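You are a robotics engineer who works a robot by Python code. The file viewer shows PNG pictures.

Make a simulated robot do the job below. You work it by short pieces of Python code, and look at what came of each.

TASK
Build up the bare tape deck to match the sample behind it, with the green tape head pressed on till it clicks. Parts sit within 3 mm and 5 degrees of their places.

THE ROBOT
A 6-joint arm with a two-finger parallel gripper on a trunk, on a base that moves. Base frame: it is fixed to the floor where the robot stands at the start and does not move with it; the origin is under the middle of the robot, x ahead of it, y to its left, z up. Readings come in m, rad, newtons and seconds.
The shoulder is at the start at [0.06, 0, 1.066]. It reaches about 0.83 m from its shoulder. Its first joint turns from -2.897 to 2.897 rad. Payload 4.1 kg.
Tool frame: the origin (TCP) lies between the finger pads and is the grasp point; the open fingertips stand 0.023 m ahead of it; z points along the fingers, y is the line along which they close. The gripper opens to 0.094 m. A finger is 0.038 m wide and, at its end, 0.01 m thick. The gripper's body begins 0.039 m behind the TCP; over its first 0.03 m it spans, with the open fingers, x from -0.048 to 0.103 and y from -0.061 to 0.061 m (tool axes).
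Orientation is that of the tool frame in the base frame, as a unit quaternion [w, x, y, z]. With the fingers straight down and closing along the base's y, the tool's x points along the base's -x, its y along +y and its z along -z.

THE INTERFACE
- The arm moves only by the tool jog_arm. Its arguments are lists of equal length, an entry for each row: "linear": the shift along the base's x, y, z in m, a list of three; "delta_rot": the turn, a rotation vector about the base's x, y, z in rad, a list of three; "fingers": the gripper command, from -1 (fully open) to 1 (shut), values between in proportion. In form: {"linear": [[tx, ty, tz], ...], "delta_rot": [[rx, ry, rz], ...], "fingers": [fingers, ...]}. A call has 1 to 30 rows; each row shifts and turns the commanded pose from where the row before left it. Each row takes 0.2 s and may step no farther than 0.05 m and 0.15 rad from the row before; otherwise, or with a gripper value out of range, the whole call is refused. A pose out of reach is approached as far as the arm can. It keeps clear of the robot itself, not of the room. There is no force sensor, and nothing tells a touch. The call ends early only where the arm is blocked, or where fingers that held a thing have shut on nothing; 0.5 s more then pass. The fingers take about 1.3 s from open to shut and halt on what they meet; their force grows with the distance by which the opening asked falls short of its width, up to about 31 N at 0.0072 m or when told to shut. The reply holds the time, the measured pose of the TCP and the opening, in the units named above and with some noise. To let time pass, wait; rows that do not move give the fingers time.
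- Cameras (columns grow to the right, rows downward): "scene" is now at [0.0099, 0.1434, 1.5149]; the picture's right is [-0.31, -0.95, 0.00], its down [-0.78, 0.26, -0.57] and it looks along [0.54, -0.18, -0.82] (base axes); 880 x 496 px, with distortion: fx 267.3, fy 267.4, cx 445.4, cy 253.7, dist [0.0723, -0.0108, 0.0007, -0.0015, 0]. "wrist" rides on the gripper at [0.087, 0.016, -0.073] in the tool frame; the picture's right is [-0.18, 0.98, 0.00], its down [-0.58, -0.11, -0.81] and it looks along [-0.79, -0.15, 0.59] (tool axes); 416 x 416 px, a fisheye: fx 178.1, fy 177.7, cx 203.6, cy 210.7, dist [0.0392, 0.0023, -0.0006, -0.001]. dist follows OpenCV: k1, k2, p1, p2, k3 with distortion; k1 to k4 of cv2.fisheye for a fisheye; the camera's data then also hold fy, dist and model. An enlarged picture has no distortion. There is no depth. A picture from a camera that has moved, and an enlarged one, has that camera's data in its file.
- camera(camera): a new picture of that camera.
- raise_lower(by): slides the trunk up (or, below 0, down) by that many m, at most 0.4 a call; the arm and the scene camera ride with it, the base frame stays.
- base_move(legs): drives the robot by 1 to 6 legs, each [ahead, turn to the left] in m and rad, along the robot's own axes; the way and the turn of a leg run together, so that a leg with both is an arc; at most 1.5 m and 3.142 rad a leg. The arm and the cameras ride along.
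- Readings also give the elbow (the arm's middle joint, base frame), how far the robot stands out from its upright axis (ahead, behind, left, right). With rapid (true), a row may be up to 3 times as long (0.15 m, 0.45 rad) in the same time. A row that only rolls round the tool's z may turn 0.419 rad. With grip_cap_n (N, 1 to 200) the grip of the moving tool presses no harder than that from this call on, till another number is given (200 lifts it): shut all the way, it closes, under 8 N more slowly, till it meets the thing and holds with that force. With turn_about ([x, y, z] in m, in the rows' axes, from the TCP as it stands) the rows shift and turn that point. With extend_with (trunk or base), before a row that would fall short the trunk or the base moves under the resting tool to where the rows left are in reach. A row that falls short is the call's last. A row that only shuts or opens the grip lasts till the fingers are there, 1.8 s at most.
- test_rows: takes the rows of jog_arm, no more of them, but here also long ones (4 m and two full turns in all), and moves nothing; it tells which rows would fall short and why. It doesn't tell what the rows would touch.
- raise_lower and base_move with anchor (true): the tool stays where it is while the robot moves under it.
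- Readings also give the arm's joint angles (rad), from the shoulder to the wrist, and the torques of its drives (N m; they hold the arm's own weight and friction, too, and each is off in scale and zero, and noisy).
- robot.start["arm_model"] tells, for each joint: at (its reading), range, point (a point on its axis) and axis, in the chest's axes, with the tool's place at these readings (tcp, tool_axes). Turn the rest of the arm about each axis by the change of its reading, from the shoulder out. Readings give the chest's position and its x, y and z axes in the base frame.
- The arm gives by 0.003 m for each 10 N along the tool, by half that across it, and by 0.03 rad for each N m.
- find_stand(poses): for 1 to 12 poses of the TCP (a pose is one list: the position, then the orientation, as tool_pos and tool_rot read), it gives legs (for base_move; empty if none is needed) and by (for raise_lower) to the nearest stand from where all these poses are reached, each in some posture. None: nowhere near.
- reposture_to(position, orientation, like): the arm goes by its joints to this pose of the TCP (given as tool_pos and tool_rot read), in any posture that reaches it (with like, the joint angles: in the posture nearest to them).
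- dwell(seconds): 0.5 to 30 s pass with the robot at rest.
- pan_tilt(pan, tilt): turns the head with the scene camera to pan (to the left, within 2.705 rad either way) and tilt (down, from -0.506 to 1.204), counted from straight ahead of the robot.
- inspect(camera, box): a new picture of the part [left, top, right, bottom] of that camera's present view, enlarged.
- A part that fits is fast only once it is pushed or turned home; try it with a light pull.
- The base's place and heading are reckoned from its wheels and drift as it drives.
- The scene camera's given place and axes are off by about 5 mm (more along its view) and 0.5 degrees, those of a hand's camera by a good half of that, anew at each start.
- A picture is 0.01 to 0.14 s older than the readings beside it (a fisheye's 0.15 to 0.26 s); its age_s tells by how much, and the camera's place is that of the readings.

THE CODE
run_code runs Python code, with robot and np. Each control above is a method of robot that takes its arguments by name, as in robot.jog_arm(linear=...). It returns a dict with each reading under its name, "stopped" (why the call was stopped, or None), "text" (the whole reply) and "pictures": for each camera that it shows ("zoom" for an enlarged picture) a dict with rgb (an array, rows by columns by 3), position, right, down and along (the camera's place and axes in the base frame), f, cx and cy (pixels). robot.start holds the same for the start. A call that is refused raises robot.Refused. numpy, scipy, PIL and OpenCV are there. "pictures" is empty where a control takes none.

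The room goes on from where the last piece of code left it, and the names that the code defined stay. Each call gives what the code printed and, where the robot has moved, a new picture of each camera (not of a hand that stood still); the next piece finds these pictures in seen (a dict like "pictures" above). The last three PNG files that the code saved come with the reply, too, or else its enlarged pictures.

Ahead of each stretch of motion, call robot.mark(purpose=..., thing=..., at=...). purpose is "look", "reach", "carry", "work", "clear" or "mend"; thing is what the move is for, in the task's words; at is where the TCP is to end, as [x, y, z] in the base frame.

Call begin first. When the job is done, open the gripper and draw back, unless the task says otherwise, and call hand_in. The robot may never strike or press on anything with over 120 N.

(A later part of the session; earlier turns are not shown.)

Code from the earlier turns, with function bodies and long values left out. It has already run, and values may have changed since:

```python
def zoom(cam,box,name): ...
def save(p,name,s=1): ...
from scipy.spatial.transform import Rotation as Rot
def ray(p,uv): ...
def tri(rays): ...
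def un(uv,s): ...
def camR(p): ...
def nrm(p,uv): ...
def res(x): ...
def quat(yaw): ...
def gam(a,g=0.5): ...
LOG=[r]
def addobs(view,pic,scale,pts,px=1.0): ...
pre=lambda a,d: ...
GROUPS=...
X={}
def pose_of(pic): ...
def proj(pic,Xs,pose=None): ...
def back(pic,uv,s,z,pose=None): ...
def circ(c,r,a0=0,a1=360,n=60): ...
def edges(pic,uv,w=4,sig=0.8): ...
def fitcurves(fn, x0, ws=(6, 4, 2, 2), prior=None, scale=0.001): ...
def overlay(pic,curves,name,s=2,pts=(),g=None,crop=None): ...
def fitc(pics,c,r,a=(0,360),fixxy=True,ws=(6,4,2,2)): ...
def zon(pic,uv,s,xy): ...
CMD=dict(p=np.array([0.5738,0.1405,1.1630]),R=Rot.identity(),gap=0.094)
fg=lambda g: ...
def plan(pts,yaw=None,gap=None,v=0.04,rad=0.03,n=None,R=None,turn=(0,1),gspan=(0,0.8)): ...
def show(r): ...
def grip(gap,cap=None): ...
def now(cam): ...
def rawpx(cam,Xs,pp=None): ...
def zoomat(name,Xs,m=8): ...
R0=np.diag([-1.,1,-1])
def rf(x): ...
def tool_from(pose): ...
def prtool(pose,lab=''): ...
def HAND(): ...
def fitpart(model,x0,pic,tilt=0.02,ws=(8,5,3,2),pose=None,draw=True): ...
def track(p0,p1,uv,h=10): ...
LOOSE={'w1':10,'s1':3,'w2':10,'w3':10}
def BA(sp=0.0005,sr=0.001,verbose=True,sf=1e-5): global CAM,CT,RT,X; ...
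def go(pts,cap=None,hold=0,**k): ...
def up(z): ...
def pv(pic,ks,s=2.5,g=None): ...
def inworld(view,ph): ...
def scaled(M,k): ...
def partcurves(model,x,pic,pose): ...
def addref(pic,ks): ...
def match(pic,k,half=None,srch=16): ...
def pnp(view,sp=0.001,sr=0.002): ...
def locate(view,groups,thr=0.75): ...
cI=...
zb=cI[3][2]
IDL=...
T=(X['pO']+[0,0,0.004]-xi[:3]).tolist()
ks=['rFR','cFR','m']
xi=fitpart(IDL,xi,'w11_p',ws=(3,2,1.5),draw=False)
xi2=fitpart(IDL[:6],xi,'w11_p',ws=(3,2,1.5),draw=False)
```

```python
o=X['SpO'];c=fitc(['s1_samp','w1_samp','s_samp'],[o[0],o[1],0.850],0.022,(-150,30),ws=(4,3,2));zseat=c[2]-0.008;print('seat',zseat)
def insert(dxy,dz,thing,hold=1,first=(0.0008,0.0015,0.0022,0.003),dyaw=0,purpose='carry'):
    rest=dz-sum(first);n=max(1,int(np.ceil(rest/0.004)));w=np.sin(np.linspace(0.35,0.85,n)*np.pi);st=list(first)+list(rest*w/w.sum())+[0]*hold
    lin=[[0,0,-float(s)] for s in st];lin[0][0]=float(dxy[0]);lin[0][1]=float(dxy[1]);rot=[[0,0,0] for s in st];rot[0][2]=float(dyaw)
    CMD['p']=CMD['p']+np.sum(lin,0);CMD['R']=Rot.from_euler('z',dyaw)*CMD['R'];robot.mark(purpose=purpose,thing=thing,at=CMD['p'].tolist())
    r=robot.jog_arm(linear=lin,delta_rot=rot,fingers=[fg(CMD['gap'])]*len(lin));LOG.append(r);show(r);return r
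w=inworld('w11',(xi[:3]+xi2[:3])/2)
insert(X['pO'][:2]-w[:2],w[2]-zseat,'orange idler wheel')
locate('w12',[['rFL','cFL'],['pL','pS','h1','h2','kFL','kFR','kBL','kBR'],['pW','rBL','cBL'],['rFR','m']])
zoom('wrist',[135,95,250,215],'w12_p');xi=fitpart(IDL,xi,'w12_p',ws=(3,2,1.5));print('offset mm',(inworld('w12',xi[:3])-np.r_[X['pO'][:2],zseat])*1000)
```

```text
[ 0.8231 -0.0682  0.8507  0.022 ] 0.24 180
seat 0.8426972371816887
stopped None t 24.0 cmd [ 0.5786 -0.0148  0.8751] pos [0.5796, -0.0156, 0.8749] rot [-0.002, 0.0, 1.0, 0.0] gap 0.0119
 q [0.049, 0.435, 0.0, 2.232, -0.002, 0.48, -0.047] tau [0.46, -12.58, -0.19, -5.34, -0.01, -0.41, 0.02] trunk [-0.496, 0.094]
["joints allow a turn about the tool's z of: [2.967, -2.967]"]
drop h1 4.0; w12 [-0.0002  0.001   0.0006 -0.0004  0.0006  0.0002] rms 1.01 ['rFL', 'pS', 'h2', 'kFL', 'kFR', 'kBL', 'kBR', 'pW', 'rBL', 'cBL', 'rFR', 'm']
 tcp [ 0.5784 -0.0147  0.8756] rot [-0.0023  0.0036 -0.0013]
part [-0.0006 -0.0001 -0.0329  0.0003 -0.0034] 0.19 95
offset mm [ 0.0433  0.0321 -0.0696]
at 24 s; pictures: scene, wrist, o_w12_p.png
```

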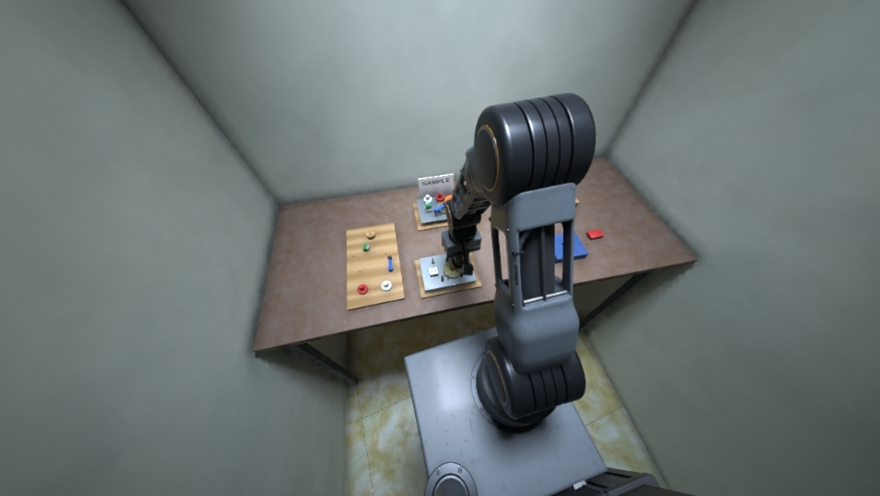

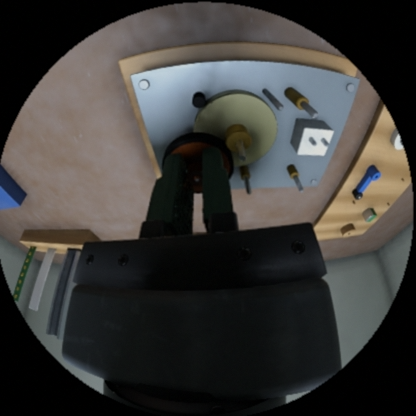

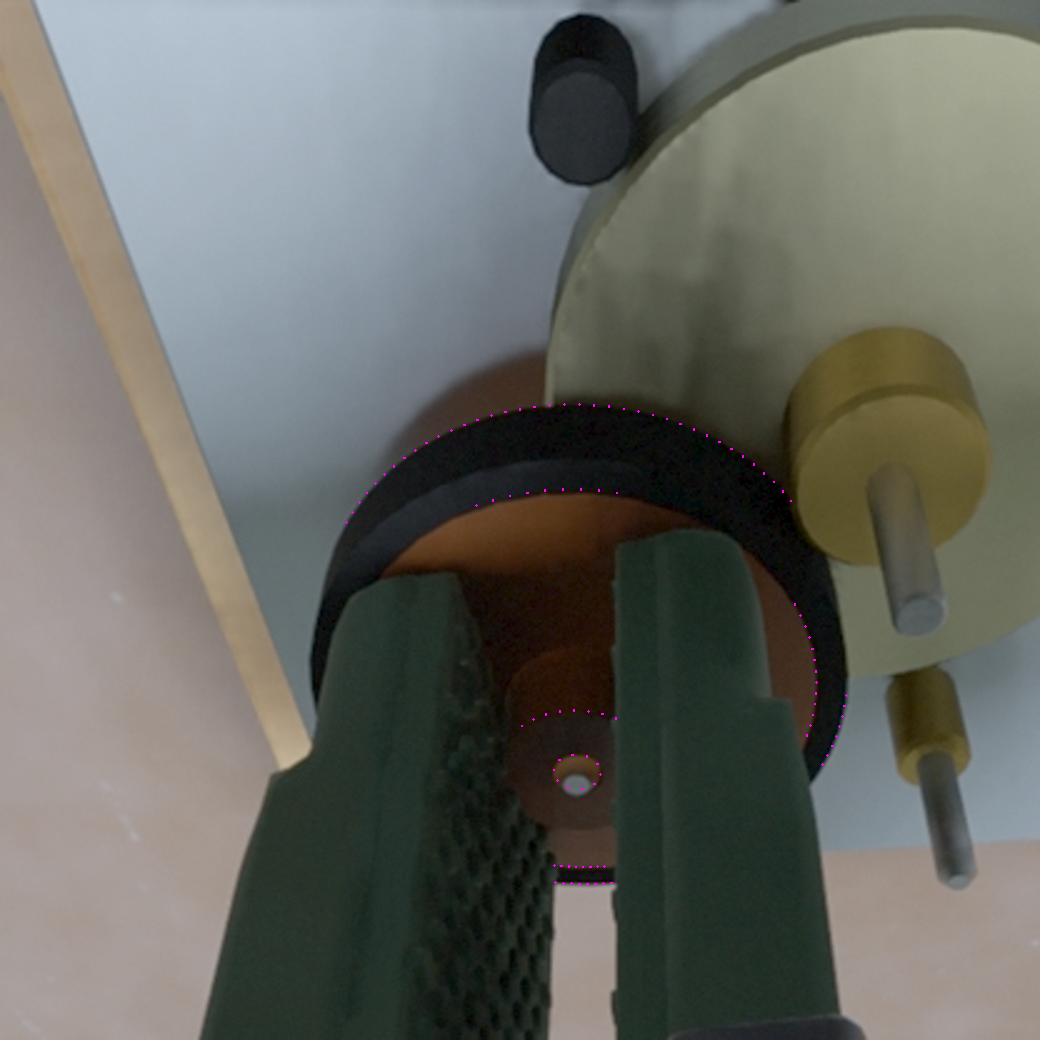

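```python
pp=['s1_b1','w1_b1','s_b1','w_b'];RE={}
for k in ('bR','bW'):
    o=X[k];print(k,o);RE[k]=[fitc(pp,o,0.006,ws=(3,2,2)),fitc(pp,o-[0,0,.0155],0.015,(60,300),fixxy=False,ws=(3,2,2)),fitc(pp,o-[0,0,.0235],0.015,(120,240),ws=(3,2,2))]
CMD['p']=np.array([0.5786,-0.0148,0.8753])
robot.mark(purpose='clear',thing='orange idler wheel',at=up(0.91))
r=grip(0.019)
T=[X['bR'][0],X['bR'][1]+0.0005,0.8450]
robot.mark(purpose='reach',thing='red reel',at=T)
r=go([up(0.925),[T[0],T[1],0.905],T],gap=0.028,gspan=(0.3,0.7),v=0.04,rad=0.03,hold=2)
prtool(now('wrist')[1],'given')
REEL=[(0,.015,110,230),(.008,.015,110,230),(.0235,.0055,0,360),(.008,.015,25,80),(.008,.015,-100,-50)]
zoom('wrist',[150,125,245,215],'w13_p');xr0=fitpart(REEL,[0,0,-0.034,0,0],'w13_p')
```

```text
bR [0.5894 0.2758 0.8347]
[0.5894 0.2758 0.8347 0.0059] 0.64 204
[0.5895 0.2761 0.819  0.015 ] 0.17 235
[0.5894 0.2758 0.8115 0.015 ] 0.28 224
bW [0.5787 0.2092 0.8347]
[0.5787 0.2092 0.8346 0.0059] 0.41 218
[0.5788 0.2093 0.8189 0.0151] 0.18 240
[0.5787 0.2092 0.8112 0.0149] 0.24 189
stopped None t 24.8 cmd [ 0.5786 -0.0148  0.8753] pos [0.5802, -0.0171, 0.8737] rot [-0.002, 0.0, 1.0, 0.0] gap 0.019
 q [0.049, 0.436, 0.0, 2.229, -0.002, 0.482, -0.047] tau [0.3, -12.45, -0.14, -4.18, -0.02, -0.05, 0.03] trunk [-0.496, 0.094]
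["joints allow a turn about the tool's z of: [2.967, -2.967]"]
stopped None t 28.3 cmd [0.5894 0.2763 0.845 ] pos [0.5901, 0.2748, 0.8437] rot [0.0, 0.0, 1.0, 0.002] gap 0.0271
 q [-0.649, 0.714, 0.0, 1.827, 0.002, 0.597, 0.649] tau [0.49, -16.15, -0.11, -5.28, -0.02, -0.07, -0.01] trunk [-0.496, 0.094]
["joints allow a turn about the tool's z of: [2.269, -3.665]"]
given tcp [0.5893 0.2757 0.8441] rot [ 0.001  -0.0039 -0.0033]
part [-0.0002 -0.     -0.0343  0.0028  0.0235] 0.41 97
at 28 s; pictures: scene, wrist, o_w13_p.png
```

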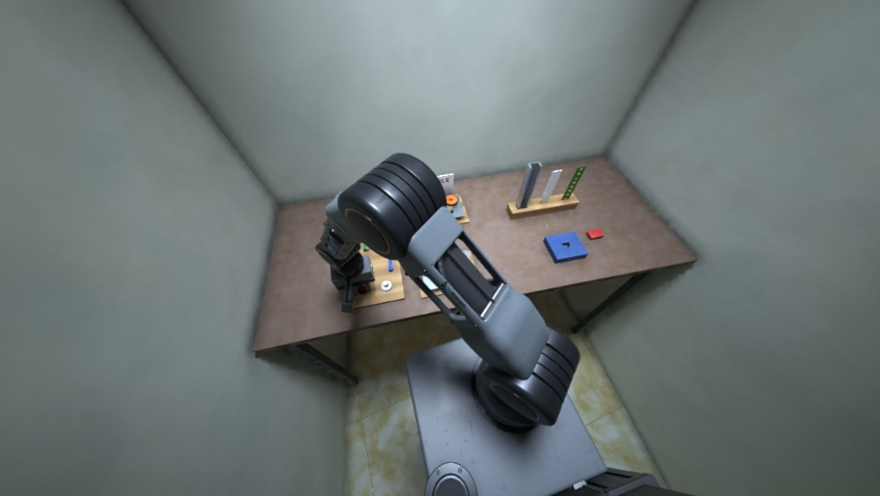

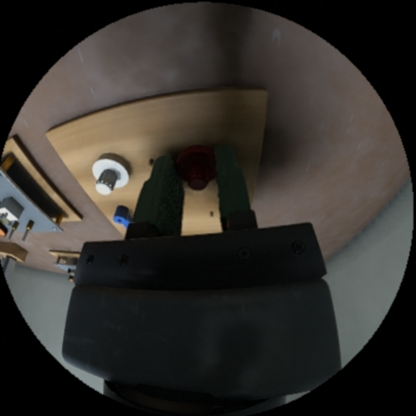

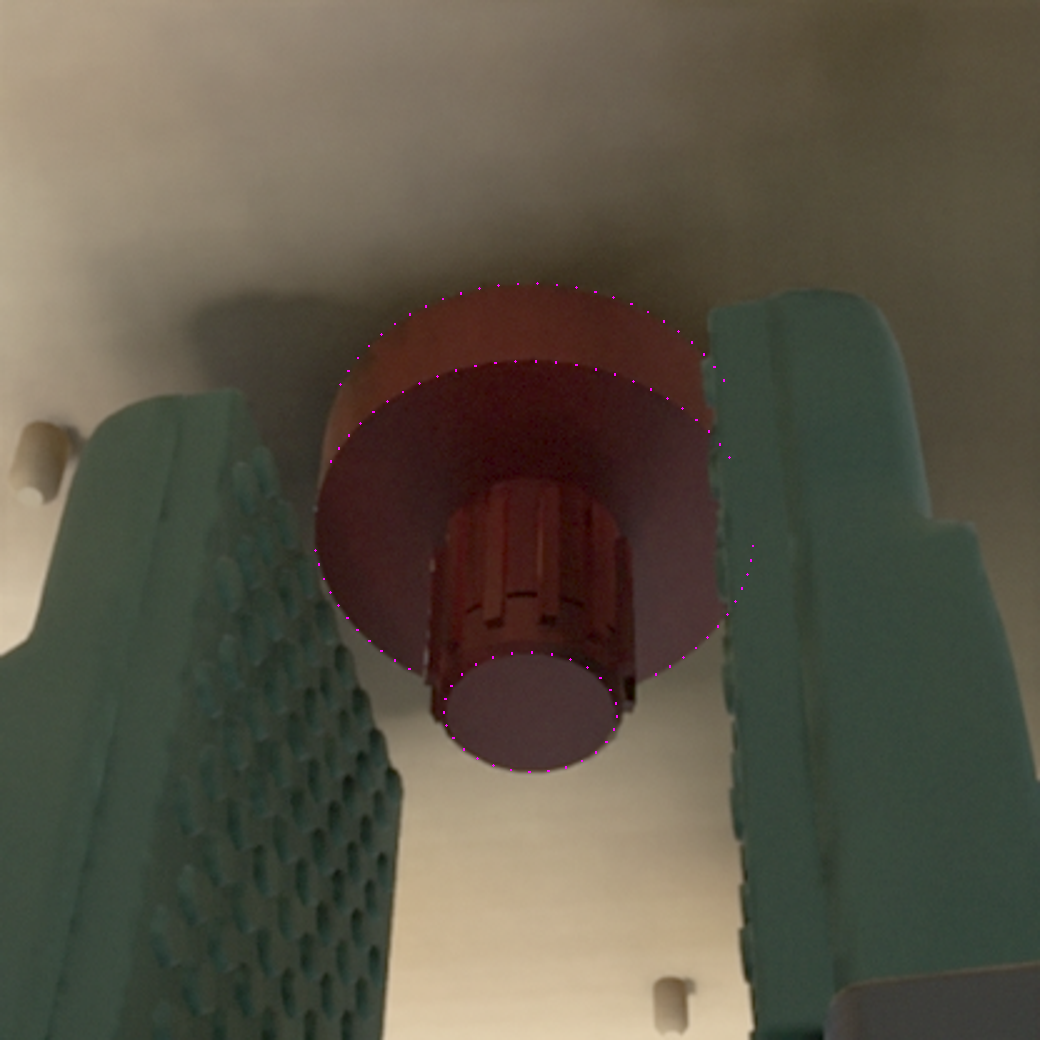

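```python
zoom('wrist',[88,150,140,228],'w13_w');pv('w13_w',['bW','bL'])
zoom('wrist',[2,188,64,240],'w13_d');pv('w13_d',['cBL','rBL','pW','kBL','kFL','h1'])
r=grip(0.0)
REEL=[(0,.015,135,225),(.008,.015,145,215),(.0235,.0055,100,400)]
zoom('wrist',[150,125,245,215],'w14_p');xr=fitpart(REEL,xr0,'w14_p')
```

```text
w13_w {'bW': (405.8, 565.5), 'bL': (656.0, 945.9)}
w13_d {'cBL': (1020.7, 648.0), 'rBL': (922.8, 638.4), 'pW': (434.1, 772.5), 'kBL': (376.7, 573.2), 'kFL': (84.4, 459.5), 'h1': (67.6, 564.6)}
stopped None t 29.1 cmd [0.5894 0.2763 0.845 ] pos [0.5874, 0.2745, 0.844] rot [0.0, 0.0, 1.0, 0.002] gap 0.0107
 q [-0.649, 0.714, 0.0, 1.829, 0.002, 0.595, 0.649] tau [0.42, -16.3, -0.23, -5.19, -0.01, 0.01, 0.02] trunk [-0.496, 0.094]
["joints allow a turn about the tool's z of: [2.269, -3.665]"]
part [ 0.0001 -0.0002 -0.0337 -0.0098  0.0163] 0.26 46
at 29 s; pictures: scene, wrist, w13_w.png, w13_d.png, o_w14_p.png
```

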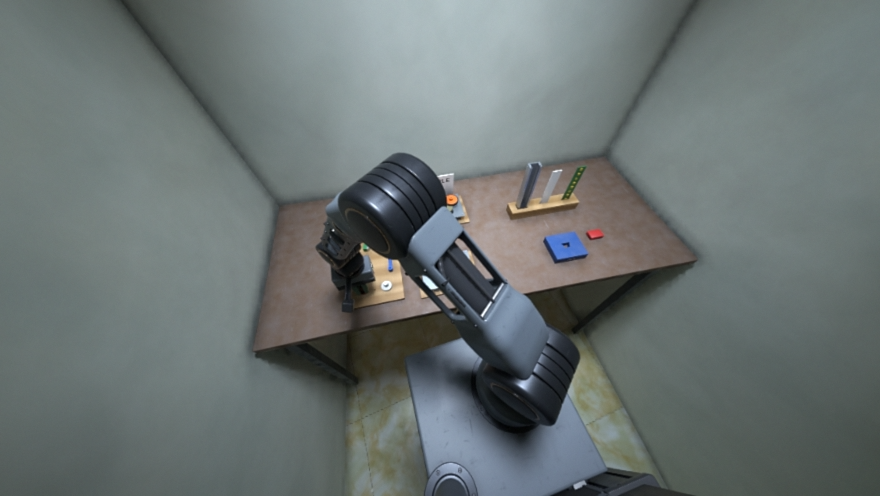

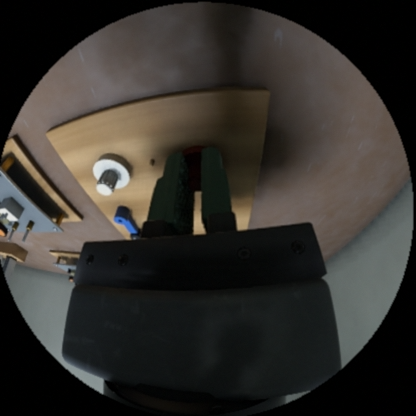

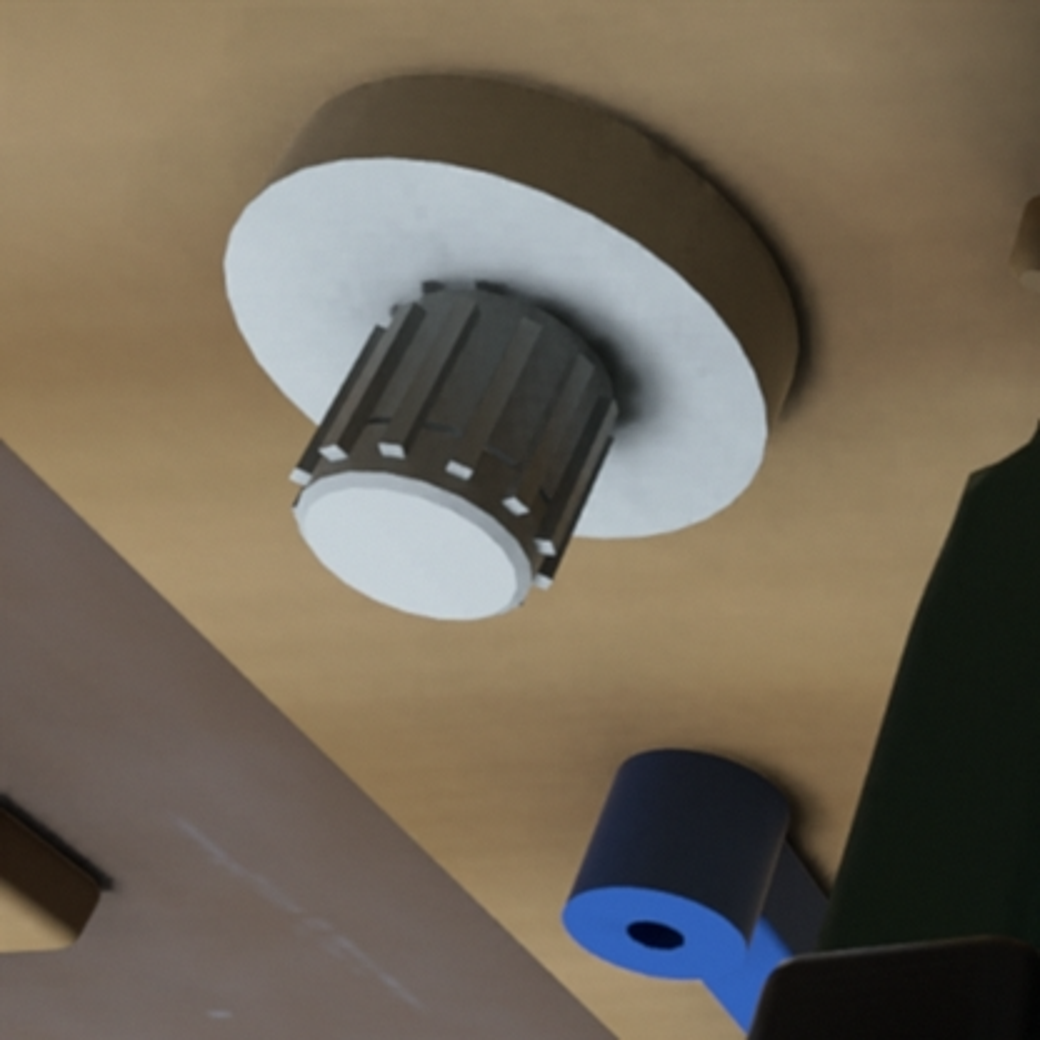

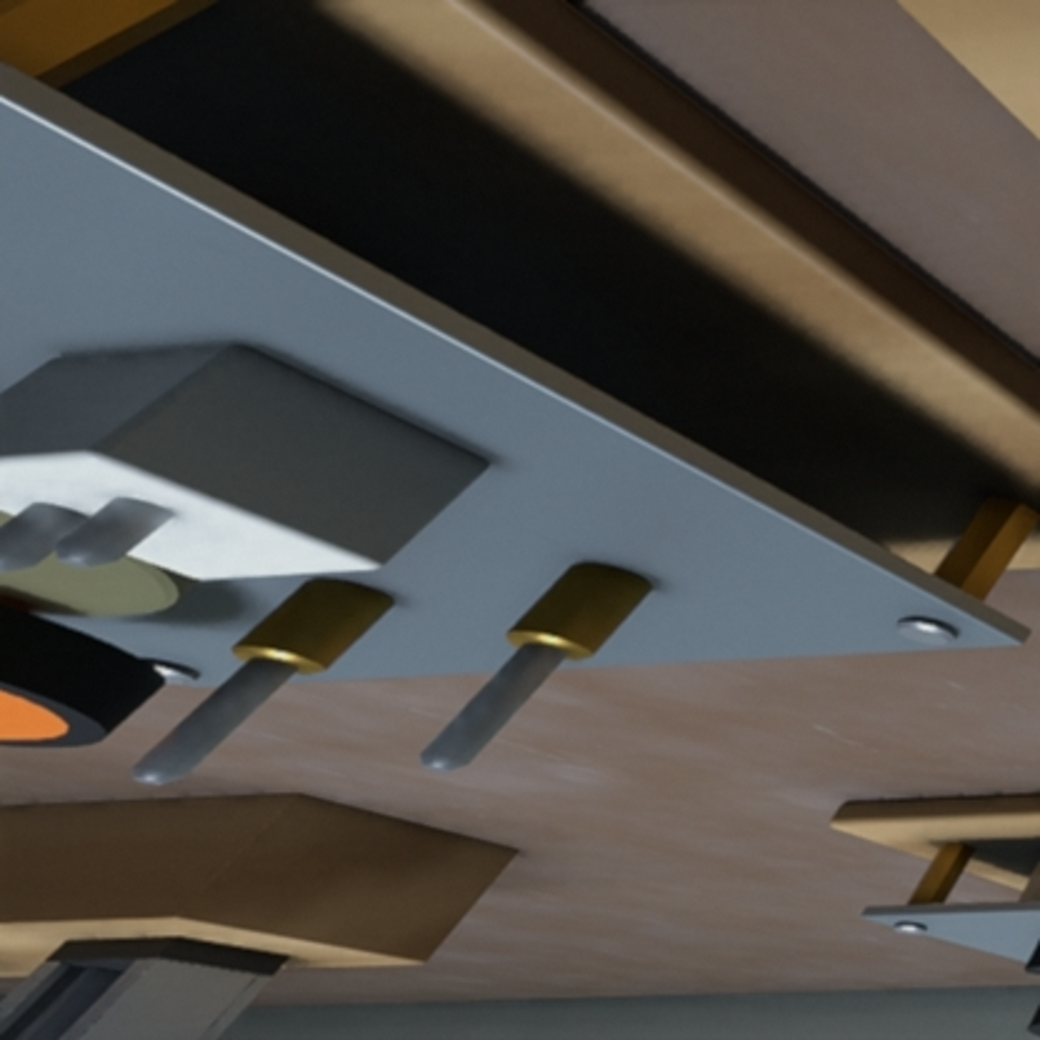

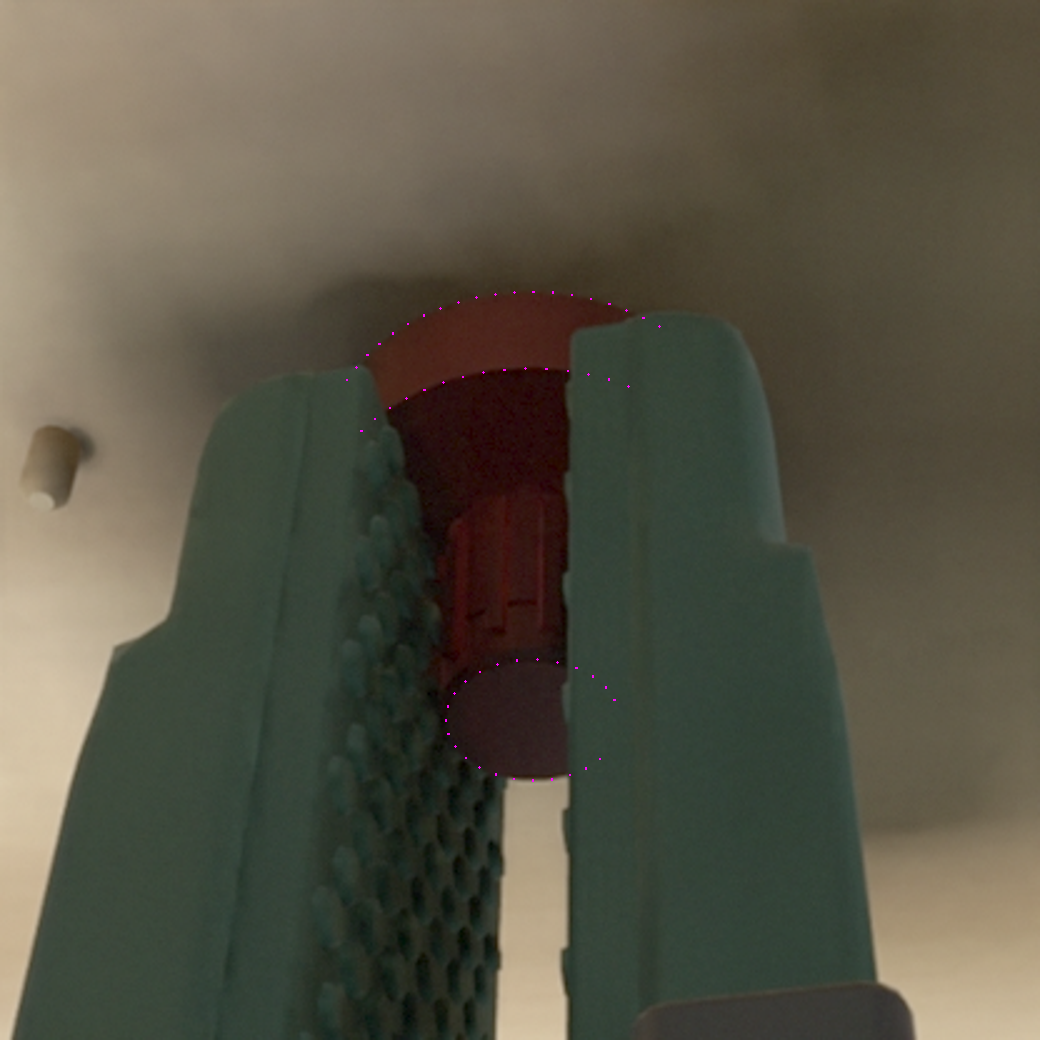

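```python
addobs('w13','w13_w',2.5,dict(bW=(408,552),bL=(656,935)),2)
addobs('w13','w13_d',2.5,dict(cBL=(1025,641),rBL=(924,633),pW=(436,766),pR=(147,779),kBL=(383,568),kFL=(88,452),kBR=(198,582),h1=(70,559)),2)
addobs('w13','w13_p',2.5,dict(bg1=(30,496),bR=(531,713)),1.5)
LOOSE['w13']=2
addref('w13_w',['bW','bL']);addref('w13_d',['rBL','pW','pR','kBL','kFL','kBR']);addref('w13_p',['bg1'])
locate('w14',[['bW','bL','bg1'],['rBL','pW','pR','kBL','kFL','kBR']])
BA(sp=0.0008,sr=0.0012,verbose=False);print(X['bR'],X['bW'],X['pR'],X['pW'])
c=fitc(['s1_b1','w1_b1','s_b1','w_b','w13_w'],X['bW']-[0,0,.0157],0.015,(20,300),fixxy=False,ws=(3,2,1.5));cW=c
c=fitc(['s1_b1','w1_b1','s_b1','w_b','w13_p'],X['bR']-[0,0,.0157],0.015,(115,310),fixxy=False,ws=(3,2,1.5));cR=c
c0=fitc(['w13_p'],c[:3]-[0,0,.008],0.015,(125,235),ws=(3,2,1.5))
c2=fitc(['w13_p'],c[:3]+[0,0,.0157],0.0055,(-60,60),ws=(3,2,1.5))
def inhand(view,Xw):
    Rt,t=tool_from(CAM[view]);return R0@Rt.T@(np.array(Xw)-t)
print(inhand('w13',c[:3]-[0,0,.008]),inhand('w14',c[:3]-[0,0,.008]));prtool(CAM['w13']);prtool(CAM['w14'])
```

```text
drop kBR 3.1; w14 [-0.0005 -0.0011  0.0017  0.0006  0.0003  0.0007] rms 0.83 ['bW', 'bL', 'bg1', 'rBL', 'pW', 'pR', 'kBL', 'kFL']
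 tcp [0.5889 0.2752 0.8447] rot [ 0.0022 -0.006  -0.0013]
cost 176.9056243726183 n 726 rms 0.6415128603203876
mount s [-0.0052 -0.0122 -0.005  -0.0067  0.0031  0.0017] [0.0011 0.0015 0.0016 0.0012 0.0009 0.0014]
mount w [-0.0003  0.0011  0.0021  0.0038  0.0016  0.0089] [0.0009 0.0014 0.0012 0.0002 0.0002 0.0006]
odo [0.0014 0.0006 0.0003] f [-0.  0.] [0. 0.] fing [ 0.0008 -0.001 ] CT [ 0.0787  0.0182 -0.069 ] deck 0.15122206008642575 0.10922139699485425
s0 [ 0.0005  0.0001  0.     -0.0001 -0.0002 -0.0001]
w0 [-0.0012 -0.0005 -0.0001  0.0002  0.0002 -0.0004]
s1 [-0.0004  0.0001 -0.0005  0.0003  0.0006  0.0003]
w1 [ 0.0005  0.0038 -0.0008  0.0052 -0.0001 -0.0012]
w2 [-0.0016  0.002  -0.0009 -0.0004  0.0004  0.0012]
s2 [-0.     -0.0001  0.0002  0.      0.0001  0.0001]
w3 [-0.0006  0.0008  0.0001 -0.0002 -0.      0.0042]
w4 [ 0.     -0.0003 -0.001   0.0005  0.0002  0.0006]
w6 [ 0.0016 -0.0001  0.0009  0.0001 -0.0006 -0.0002]
s6 [-0.0002 -0.      0.0001  0.0001  0.0002  0.    ]
w7 [ 0.0004  0.0005 -0.0004 -0.0002 -0.0001  0.0003]
w8 [ 0.0018 -0.0013  0.0005 -0.0008 -0.0006  0.0014]
w10 [-0.0005  0.0002  0.0014  0.0002 -0.0006 -0.001 ]
w11 [-0.0001 -0.0007 -0.001  -0.001  -0.     -0.0003]
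w12 [-0.0002  0.0007  0.0002 -0.0004  0.0005  0.    ]
w13 [ 0.0011 -0.0013  0.0001 -0.0002 -0.      0.0007]
w14 [-0.0006 -0.0004  0.001   0.0006  0.0002  0.0006]
outlier w0 bg2 [0.4976 2.8824]
[0.5892 0.2758 0.8344] [0.5786 0.2091 0.8344] [0.5991 0.019  0.859 ] [0.6033 0.0612 0.859 ]
[0.5787 0.2092 0.8186 0.015 ] 0.21 293
[0.5891 0.2759 0.819  0.0149] 0.24 292
[0.5891 0.2759 0.8112 0.015 ] 0.35 60
[0.5891 0.2759 0.8344 0.0056] 0.26 60
[-0.0003  0.0001 -0.0339] [ 0.      0.0008 -0.0335]
 tcp [0.5892 0.2757 0.8449] rot [ 0.0021 -0.0052 -0.0031]
 tcp [0.5889 0.275  0.8445] rot [ 0.0022 -0.0053 -0.0021]
at 29 s; pictures: 149_zoom.png, 151_zoom.png
```

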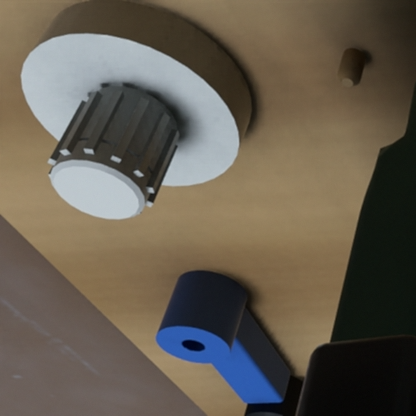

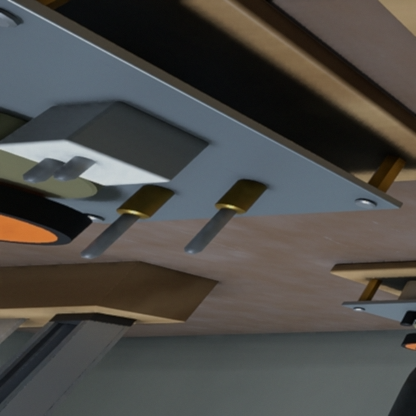

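```python
def fitpart(model,x0,pic,tilt=0.02,ws=(8,5,3,2),pose=None,draw=True,z0=None,t0=(0,0)):
    pose=pose or HAND()
    pr=lambda x:np.tile(np.r_[(x[3:5]-t0)/tilt*0.1,[] if z0 is None else (x[2]-z0)/0.0002*0.3],10)
    x,m,n=fitcurves(lambda x:partcurves(model,x,pic,pose),x0,ws,prior=pr)
    print('part',np.round(x*1000,2),round(m,2),n)
    if draw: overlay(pic,[c[1] for c in partcurves(model,x,pic,pose)],'o_'+pic,2.5,g=.6)
    return x
REEL=[(0,.015,148,218),(.0078,.015,163,204),(.0232,.0056,-75,5)]
xr=fitpart(REEL,xr,'w14_p',ws=(3,2,1.5),z0=-0.0333,draw=False)
T=(X['pR']+[0,0,0.004+0.0333]).tolist()
robot.mark(purpose='carry',thing='red reel',at=T)
r=go([up(0.915),[T[0],T[1],0.926],T],v=0.038,rad=0.035,hold=2)
addref('w12_g1',['pS','h2','kFL','kFR','kBL','kBR'])
locate('w15',[['rFL','cFL'],['pL','pS','h1','h2','kFL','kFR','kBL','kBR'],['pW','rBL','cBL'],['rFR','m']])
zoom('wrist',[150,125,245,215],'w15_p');xr=fitpart(REEL,xr,'w15_p',ws=(4,3,2,1.5),z0=-0.0333);print('offset mm',(inworld('w15',xr[:3])-X['pR'])*1000)
pv('w15_g1',['pL','pS','h1','h2','kFL','kFR','kBL','kBR']);pv('w15_g2',['pW','rBL','cBL'])
```

```text
part [ -0.15   0.05 -33.33   2.37  18.8 ] 0.09 61
stopped None t 32.4 cmd [0.5991 0.019  0.8963] pos [0.5999, 0.0173, 0.8946] rot [0.001, -0.001, 1.0, -0.001] gap 0.0106
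 q [-0.045, 0.419, 0.0, 2.155, -0.003, 0.567, 0.049] tau [0.23, -12.31, -0.07, -4.9, -0.01, -0.02, 0.03] trunk [-0.496, 0.094]
["joints allow a turn about the tool's z of: [2.967, -2.967]"]
drop pW 18.1; drop kFR 5.5; drop rBL 4.1; drop rFL 2.8; w15 [ 0.0035 -0.0002 -0.0025 -0.0008  0.0001  0.0006] rms 1.33 ['h1', 'h2', 'kFL', 'kBL', 'kBR', 'cBL', 'rFR', 'm']
 tcp [0.5996 0.0182 0.8962] rot [ 0.0018 -0.0022 -0.0019]
part [ -0.03   0.18 -33.34   4.65  14.16] 0.07 60
offset mm [ 0.4997 -0.6381  3.8698]
w15_g1 {'pL': (421.6, 362.2), 'pS': (123.5, 382.5), 'h1': (680.8, 757.9), 'h2': (549.2, 773.9), 'kFL': (774.8, 596.1), 'kFR': (458.0, 630.6), 'kBL': (690.7, 901.2), 'kBR': (426.0, 925.7)}
w15_g2 {'pW': (213.2, 571.9), 'rBL': (650.2, 497.6), 'cBL': (743.8, 587.2)}
at 32 s; pictures: scene, wrist, o_w15_p.png, w15_g1.png, w15_g2.png
```

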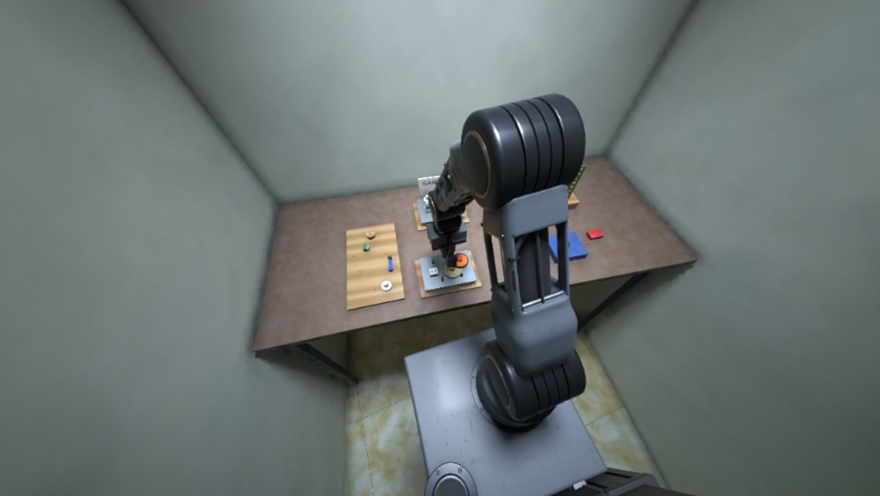

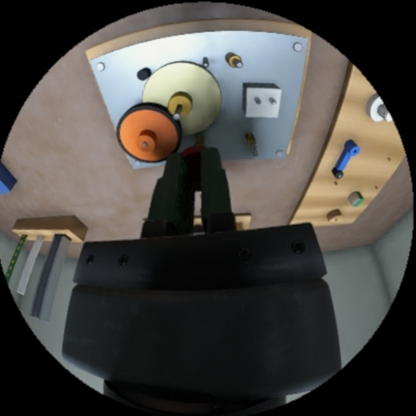

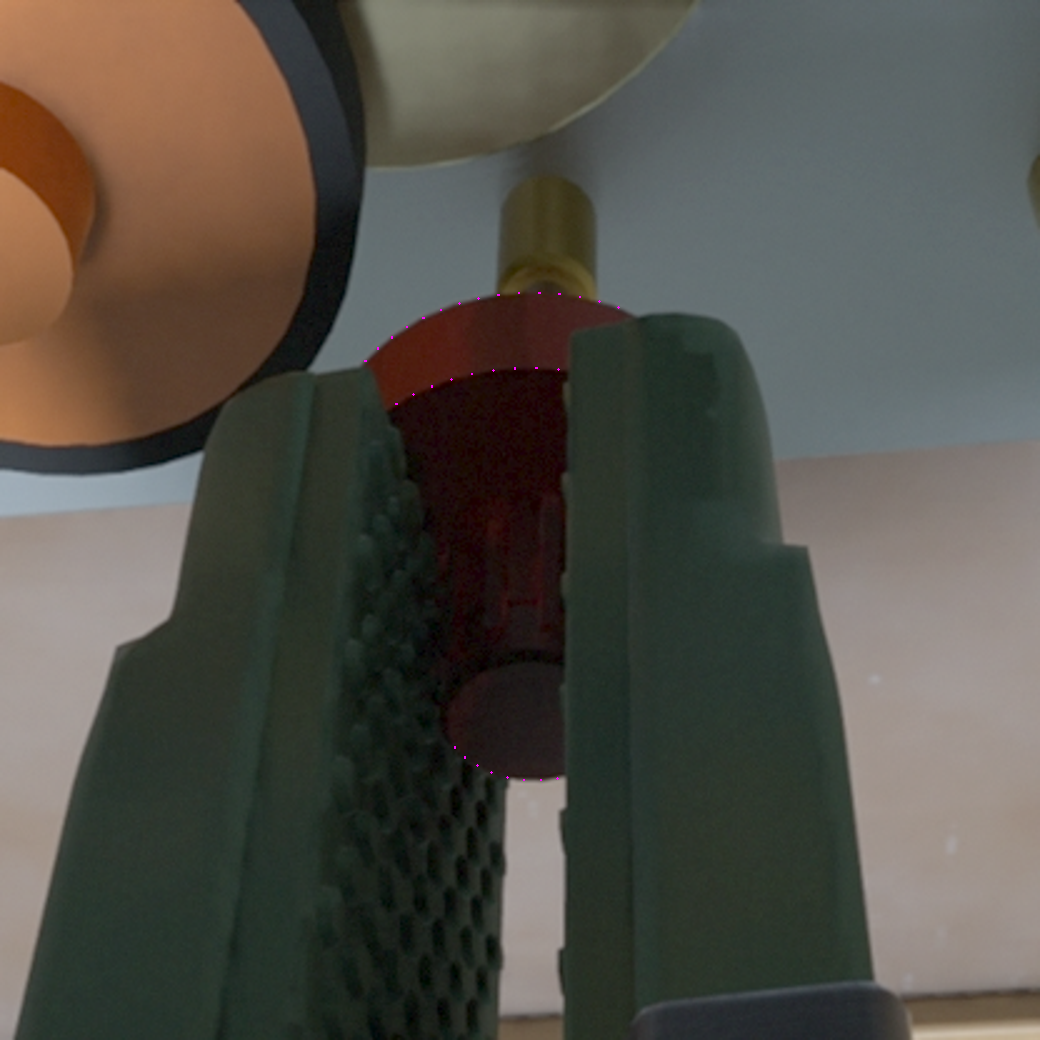

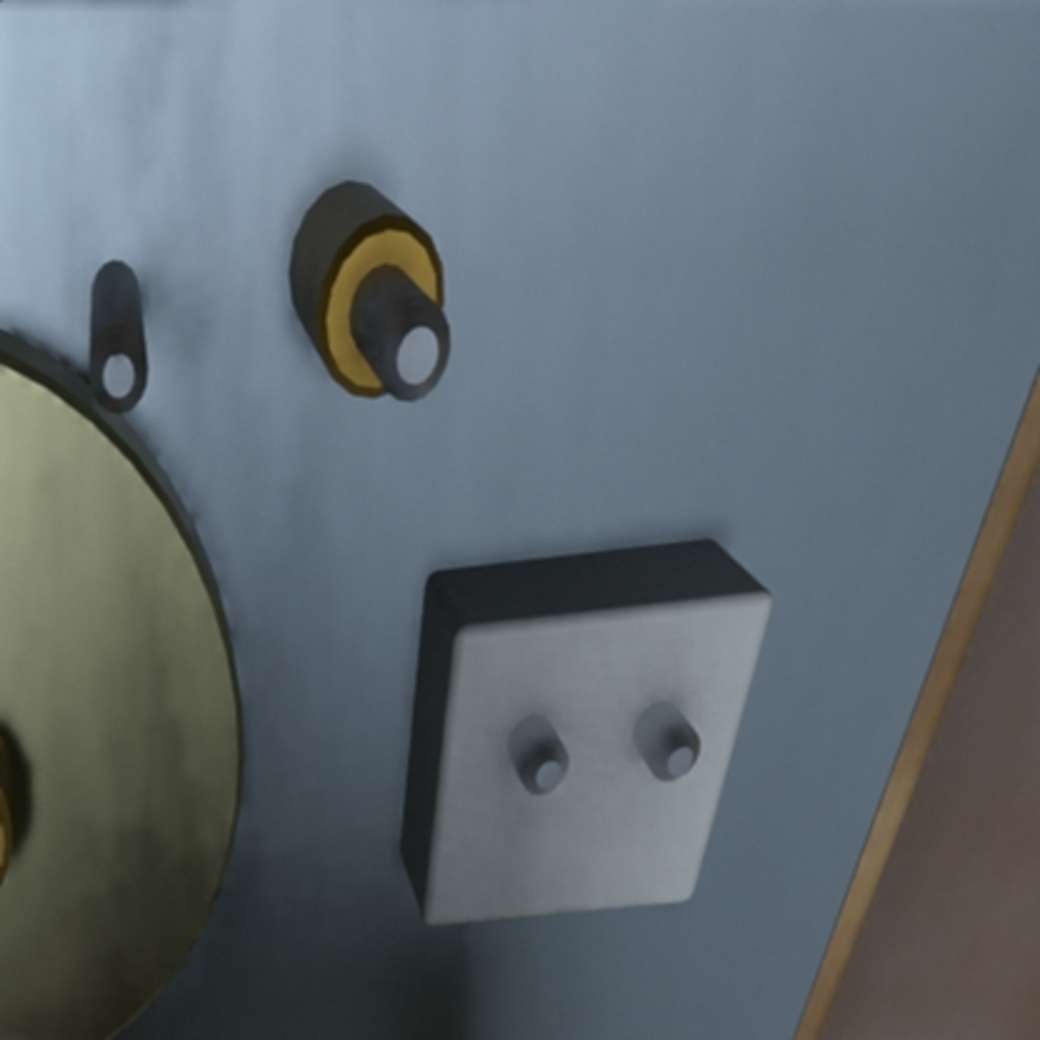

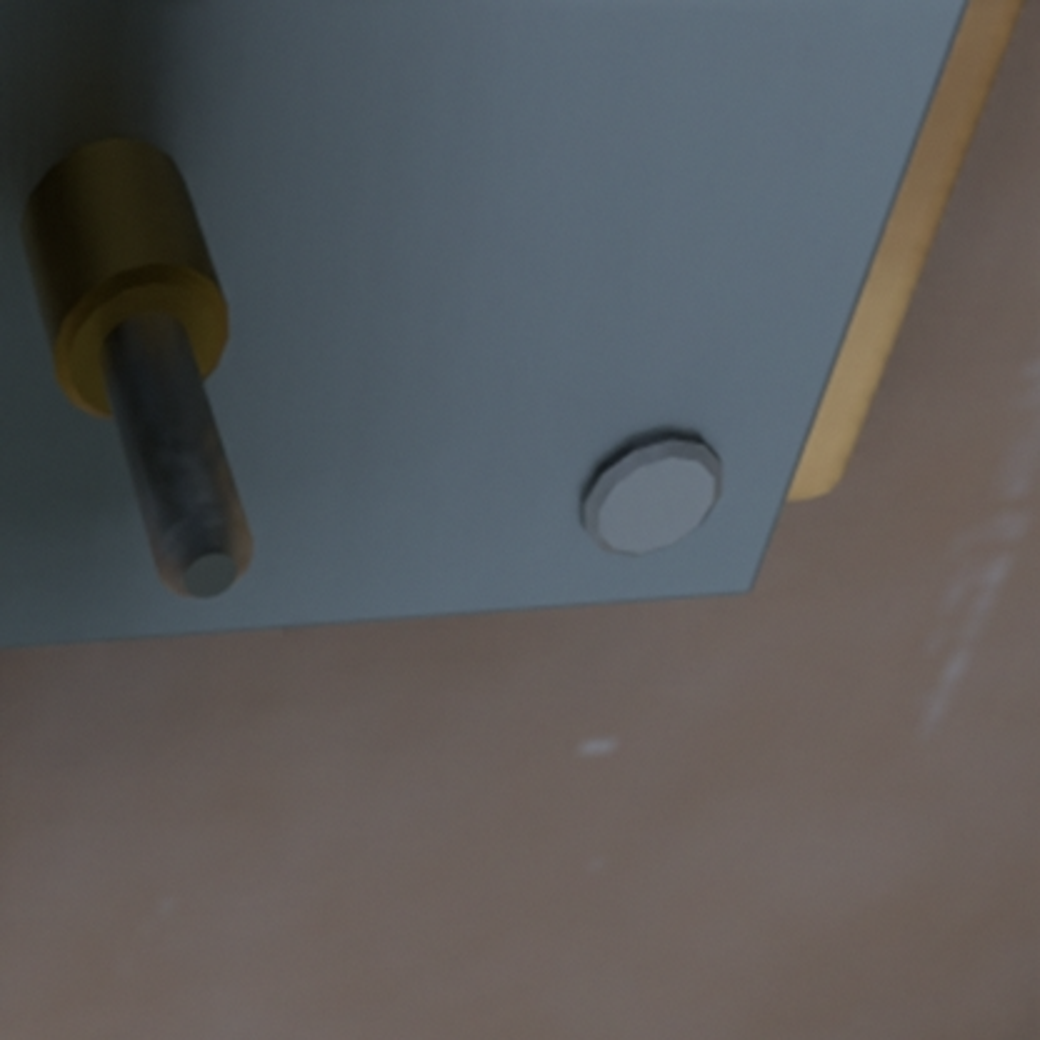

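```python
addobs('w15','w15_g1',2.5,dict(pL=(418,355.5),pS=(118,376.5),h1=(680,761),h2=(548.5,776),kFL=(773,591),kFR=(455,629),kBL=(691,900),kBR=(425,926)),1.5)
addobs('w15','w15_g2',2.5,dict(pW=(210,575),rBL=(656,504),cBL=(750,591)),2.5)
addref('w15_g1',['pL','pS','h1','h2','kFL','kFR','kBL','kBR']);addref('w15_g2',['pW','rBL','cBL'])
pnp('w15');print('offset mm',(inworld('w15',xr[:3])-X['pR'])*1000)
zoom('wrist',[115,92,200,175],'w15_o');pv('w15_o',['pO','cBR']);pv('w15_g0',['rFL','cFL']);pv('w15_g3',['rFR','cFR','m'])
```

```text
drop m 4.4; drop h1 3.1; w15 [-0.0003  0.0039 -0.0042 -0.0001  0.0008  0.0005] rms 0.88 ['rFR', 'pL', 'pS', 'h2', 'kFL', 'kFR', 'kBL', 'kBR', 'pW', 'rBL', 'cBL']
 tcp [0.6    0.0185 0.8958] rot [-0.002   0.0019 -0.0035]
offset mm [ 0.7596 -0.449   3.4953]
w15_o {'pO': (465.6, 724.3), 'cBR': (370.2, 965.8)}
w15_g0 {'rFL': (105.7, 514.0), 'cFL': (217.3, 374.2)}
w15_g3 {'rFR': (308.1, 486.4), 'cFR': (98.8, 296.0), 'm': (890.6, 771.2)}
at 32 s; pictures: w15_o.png, w15_g0.png, w15_g3.png
```

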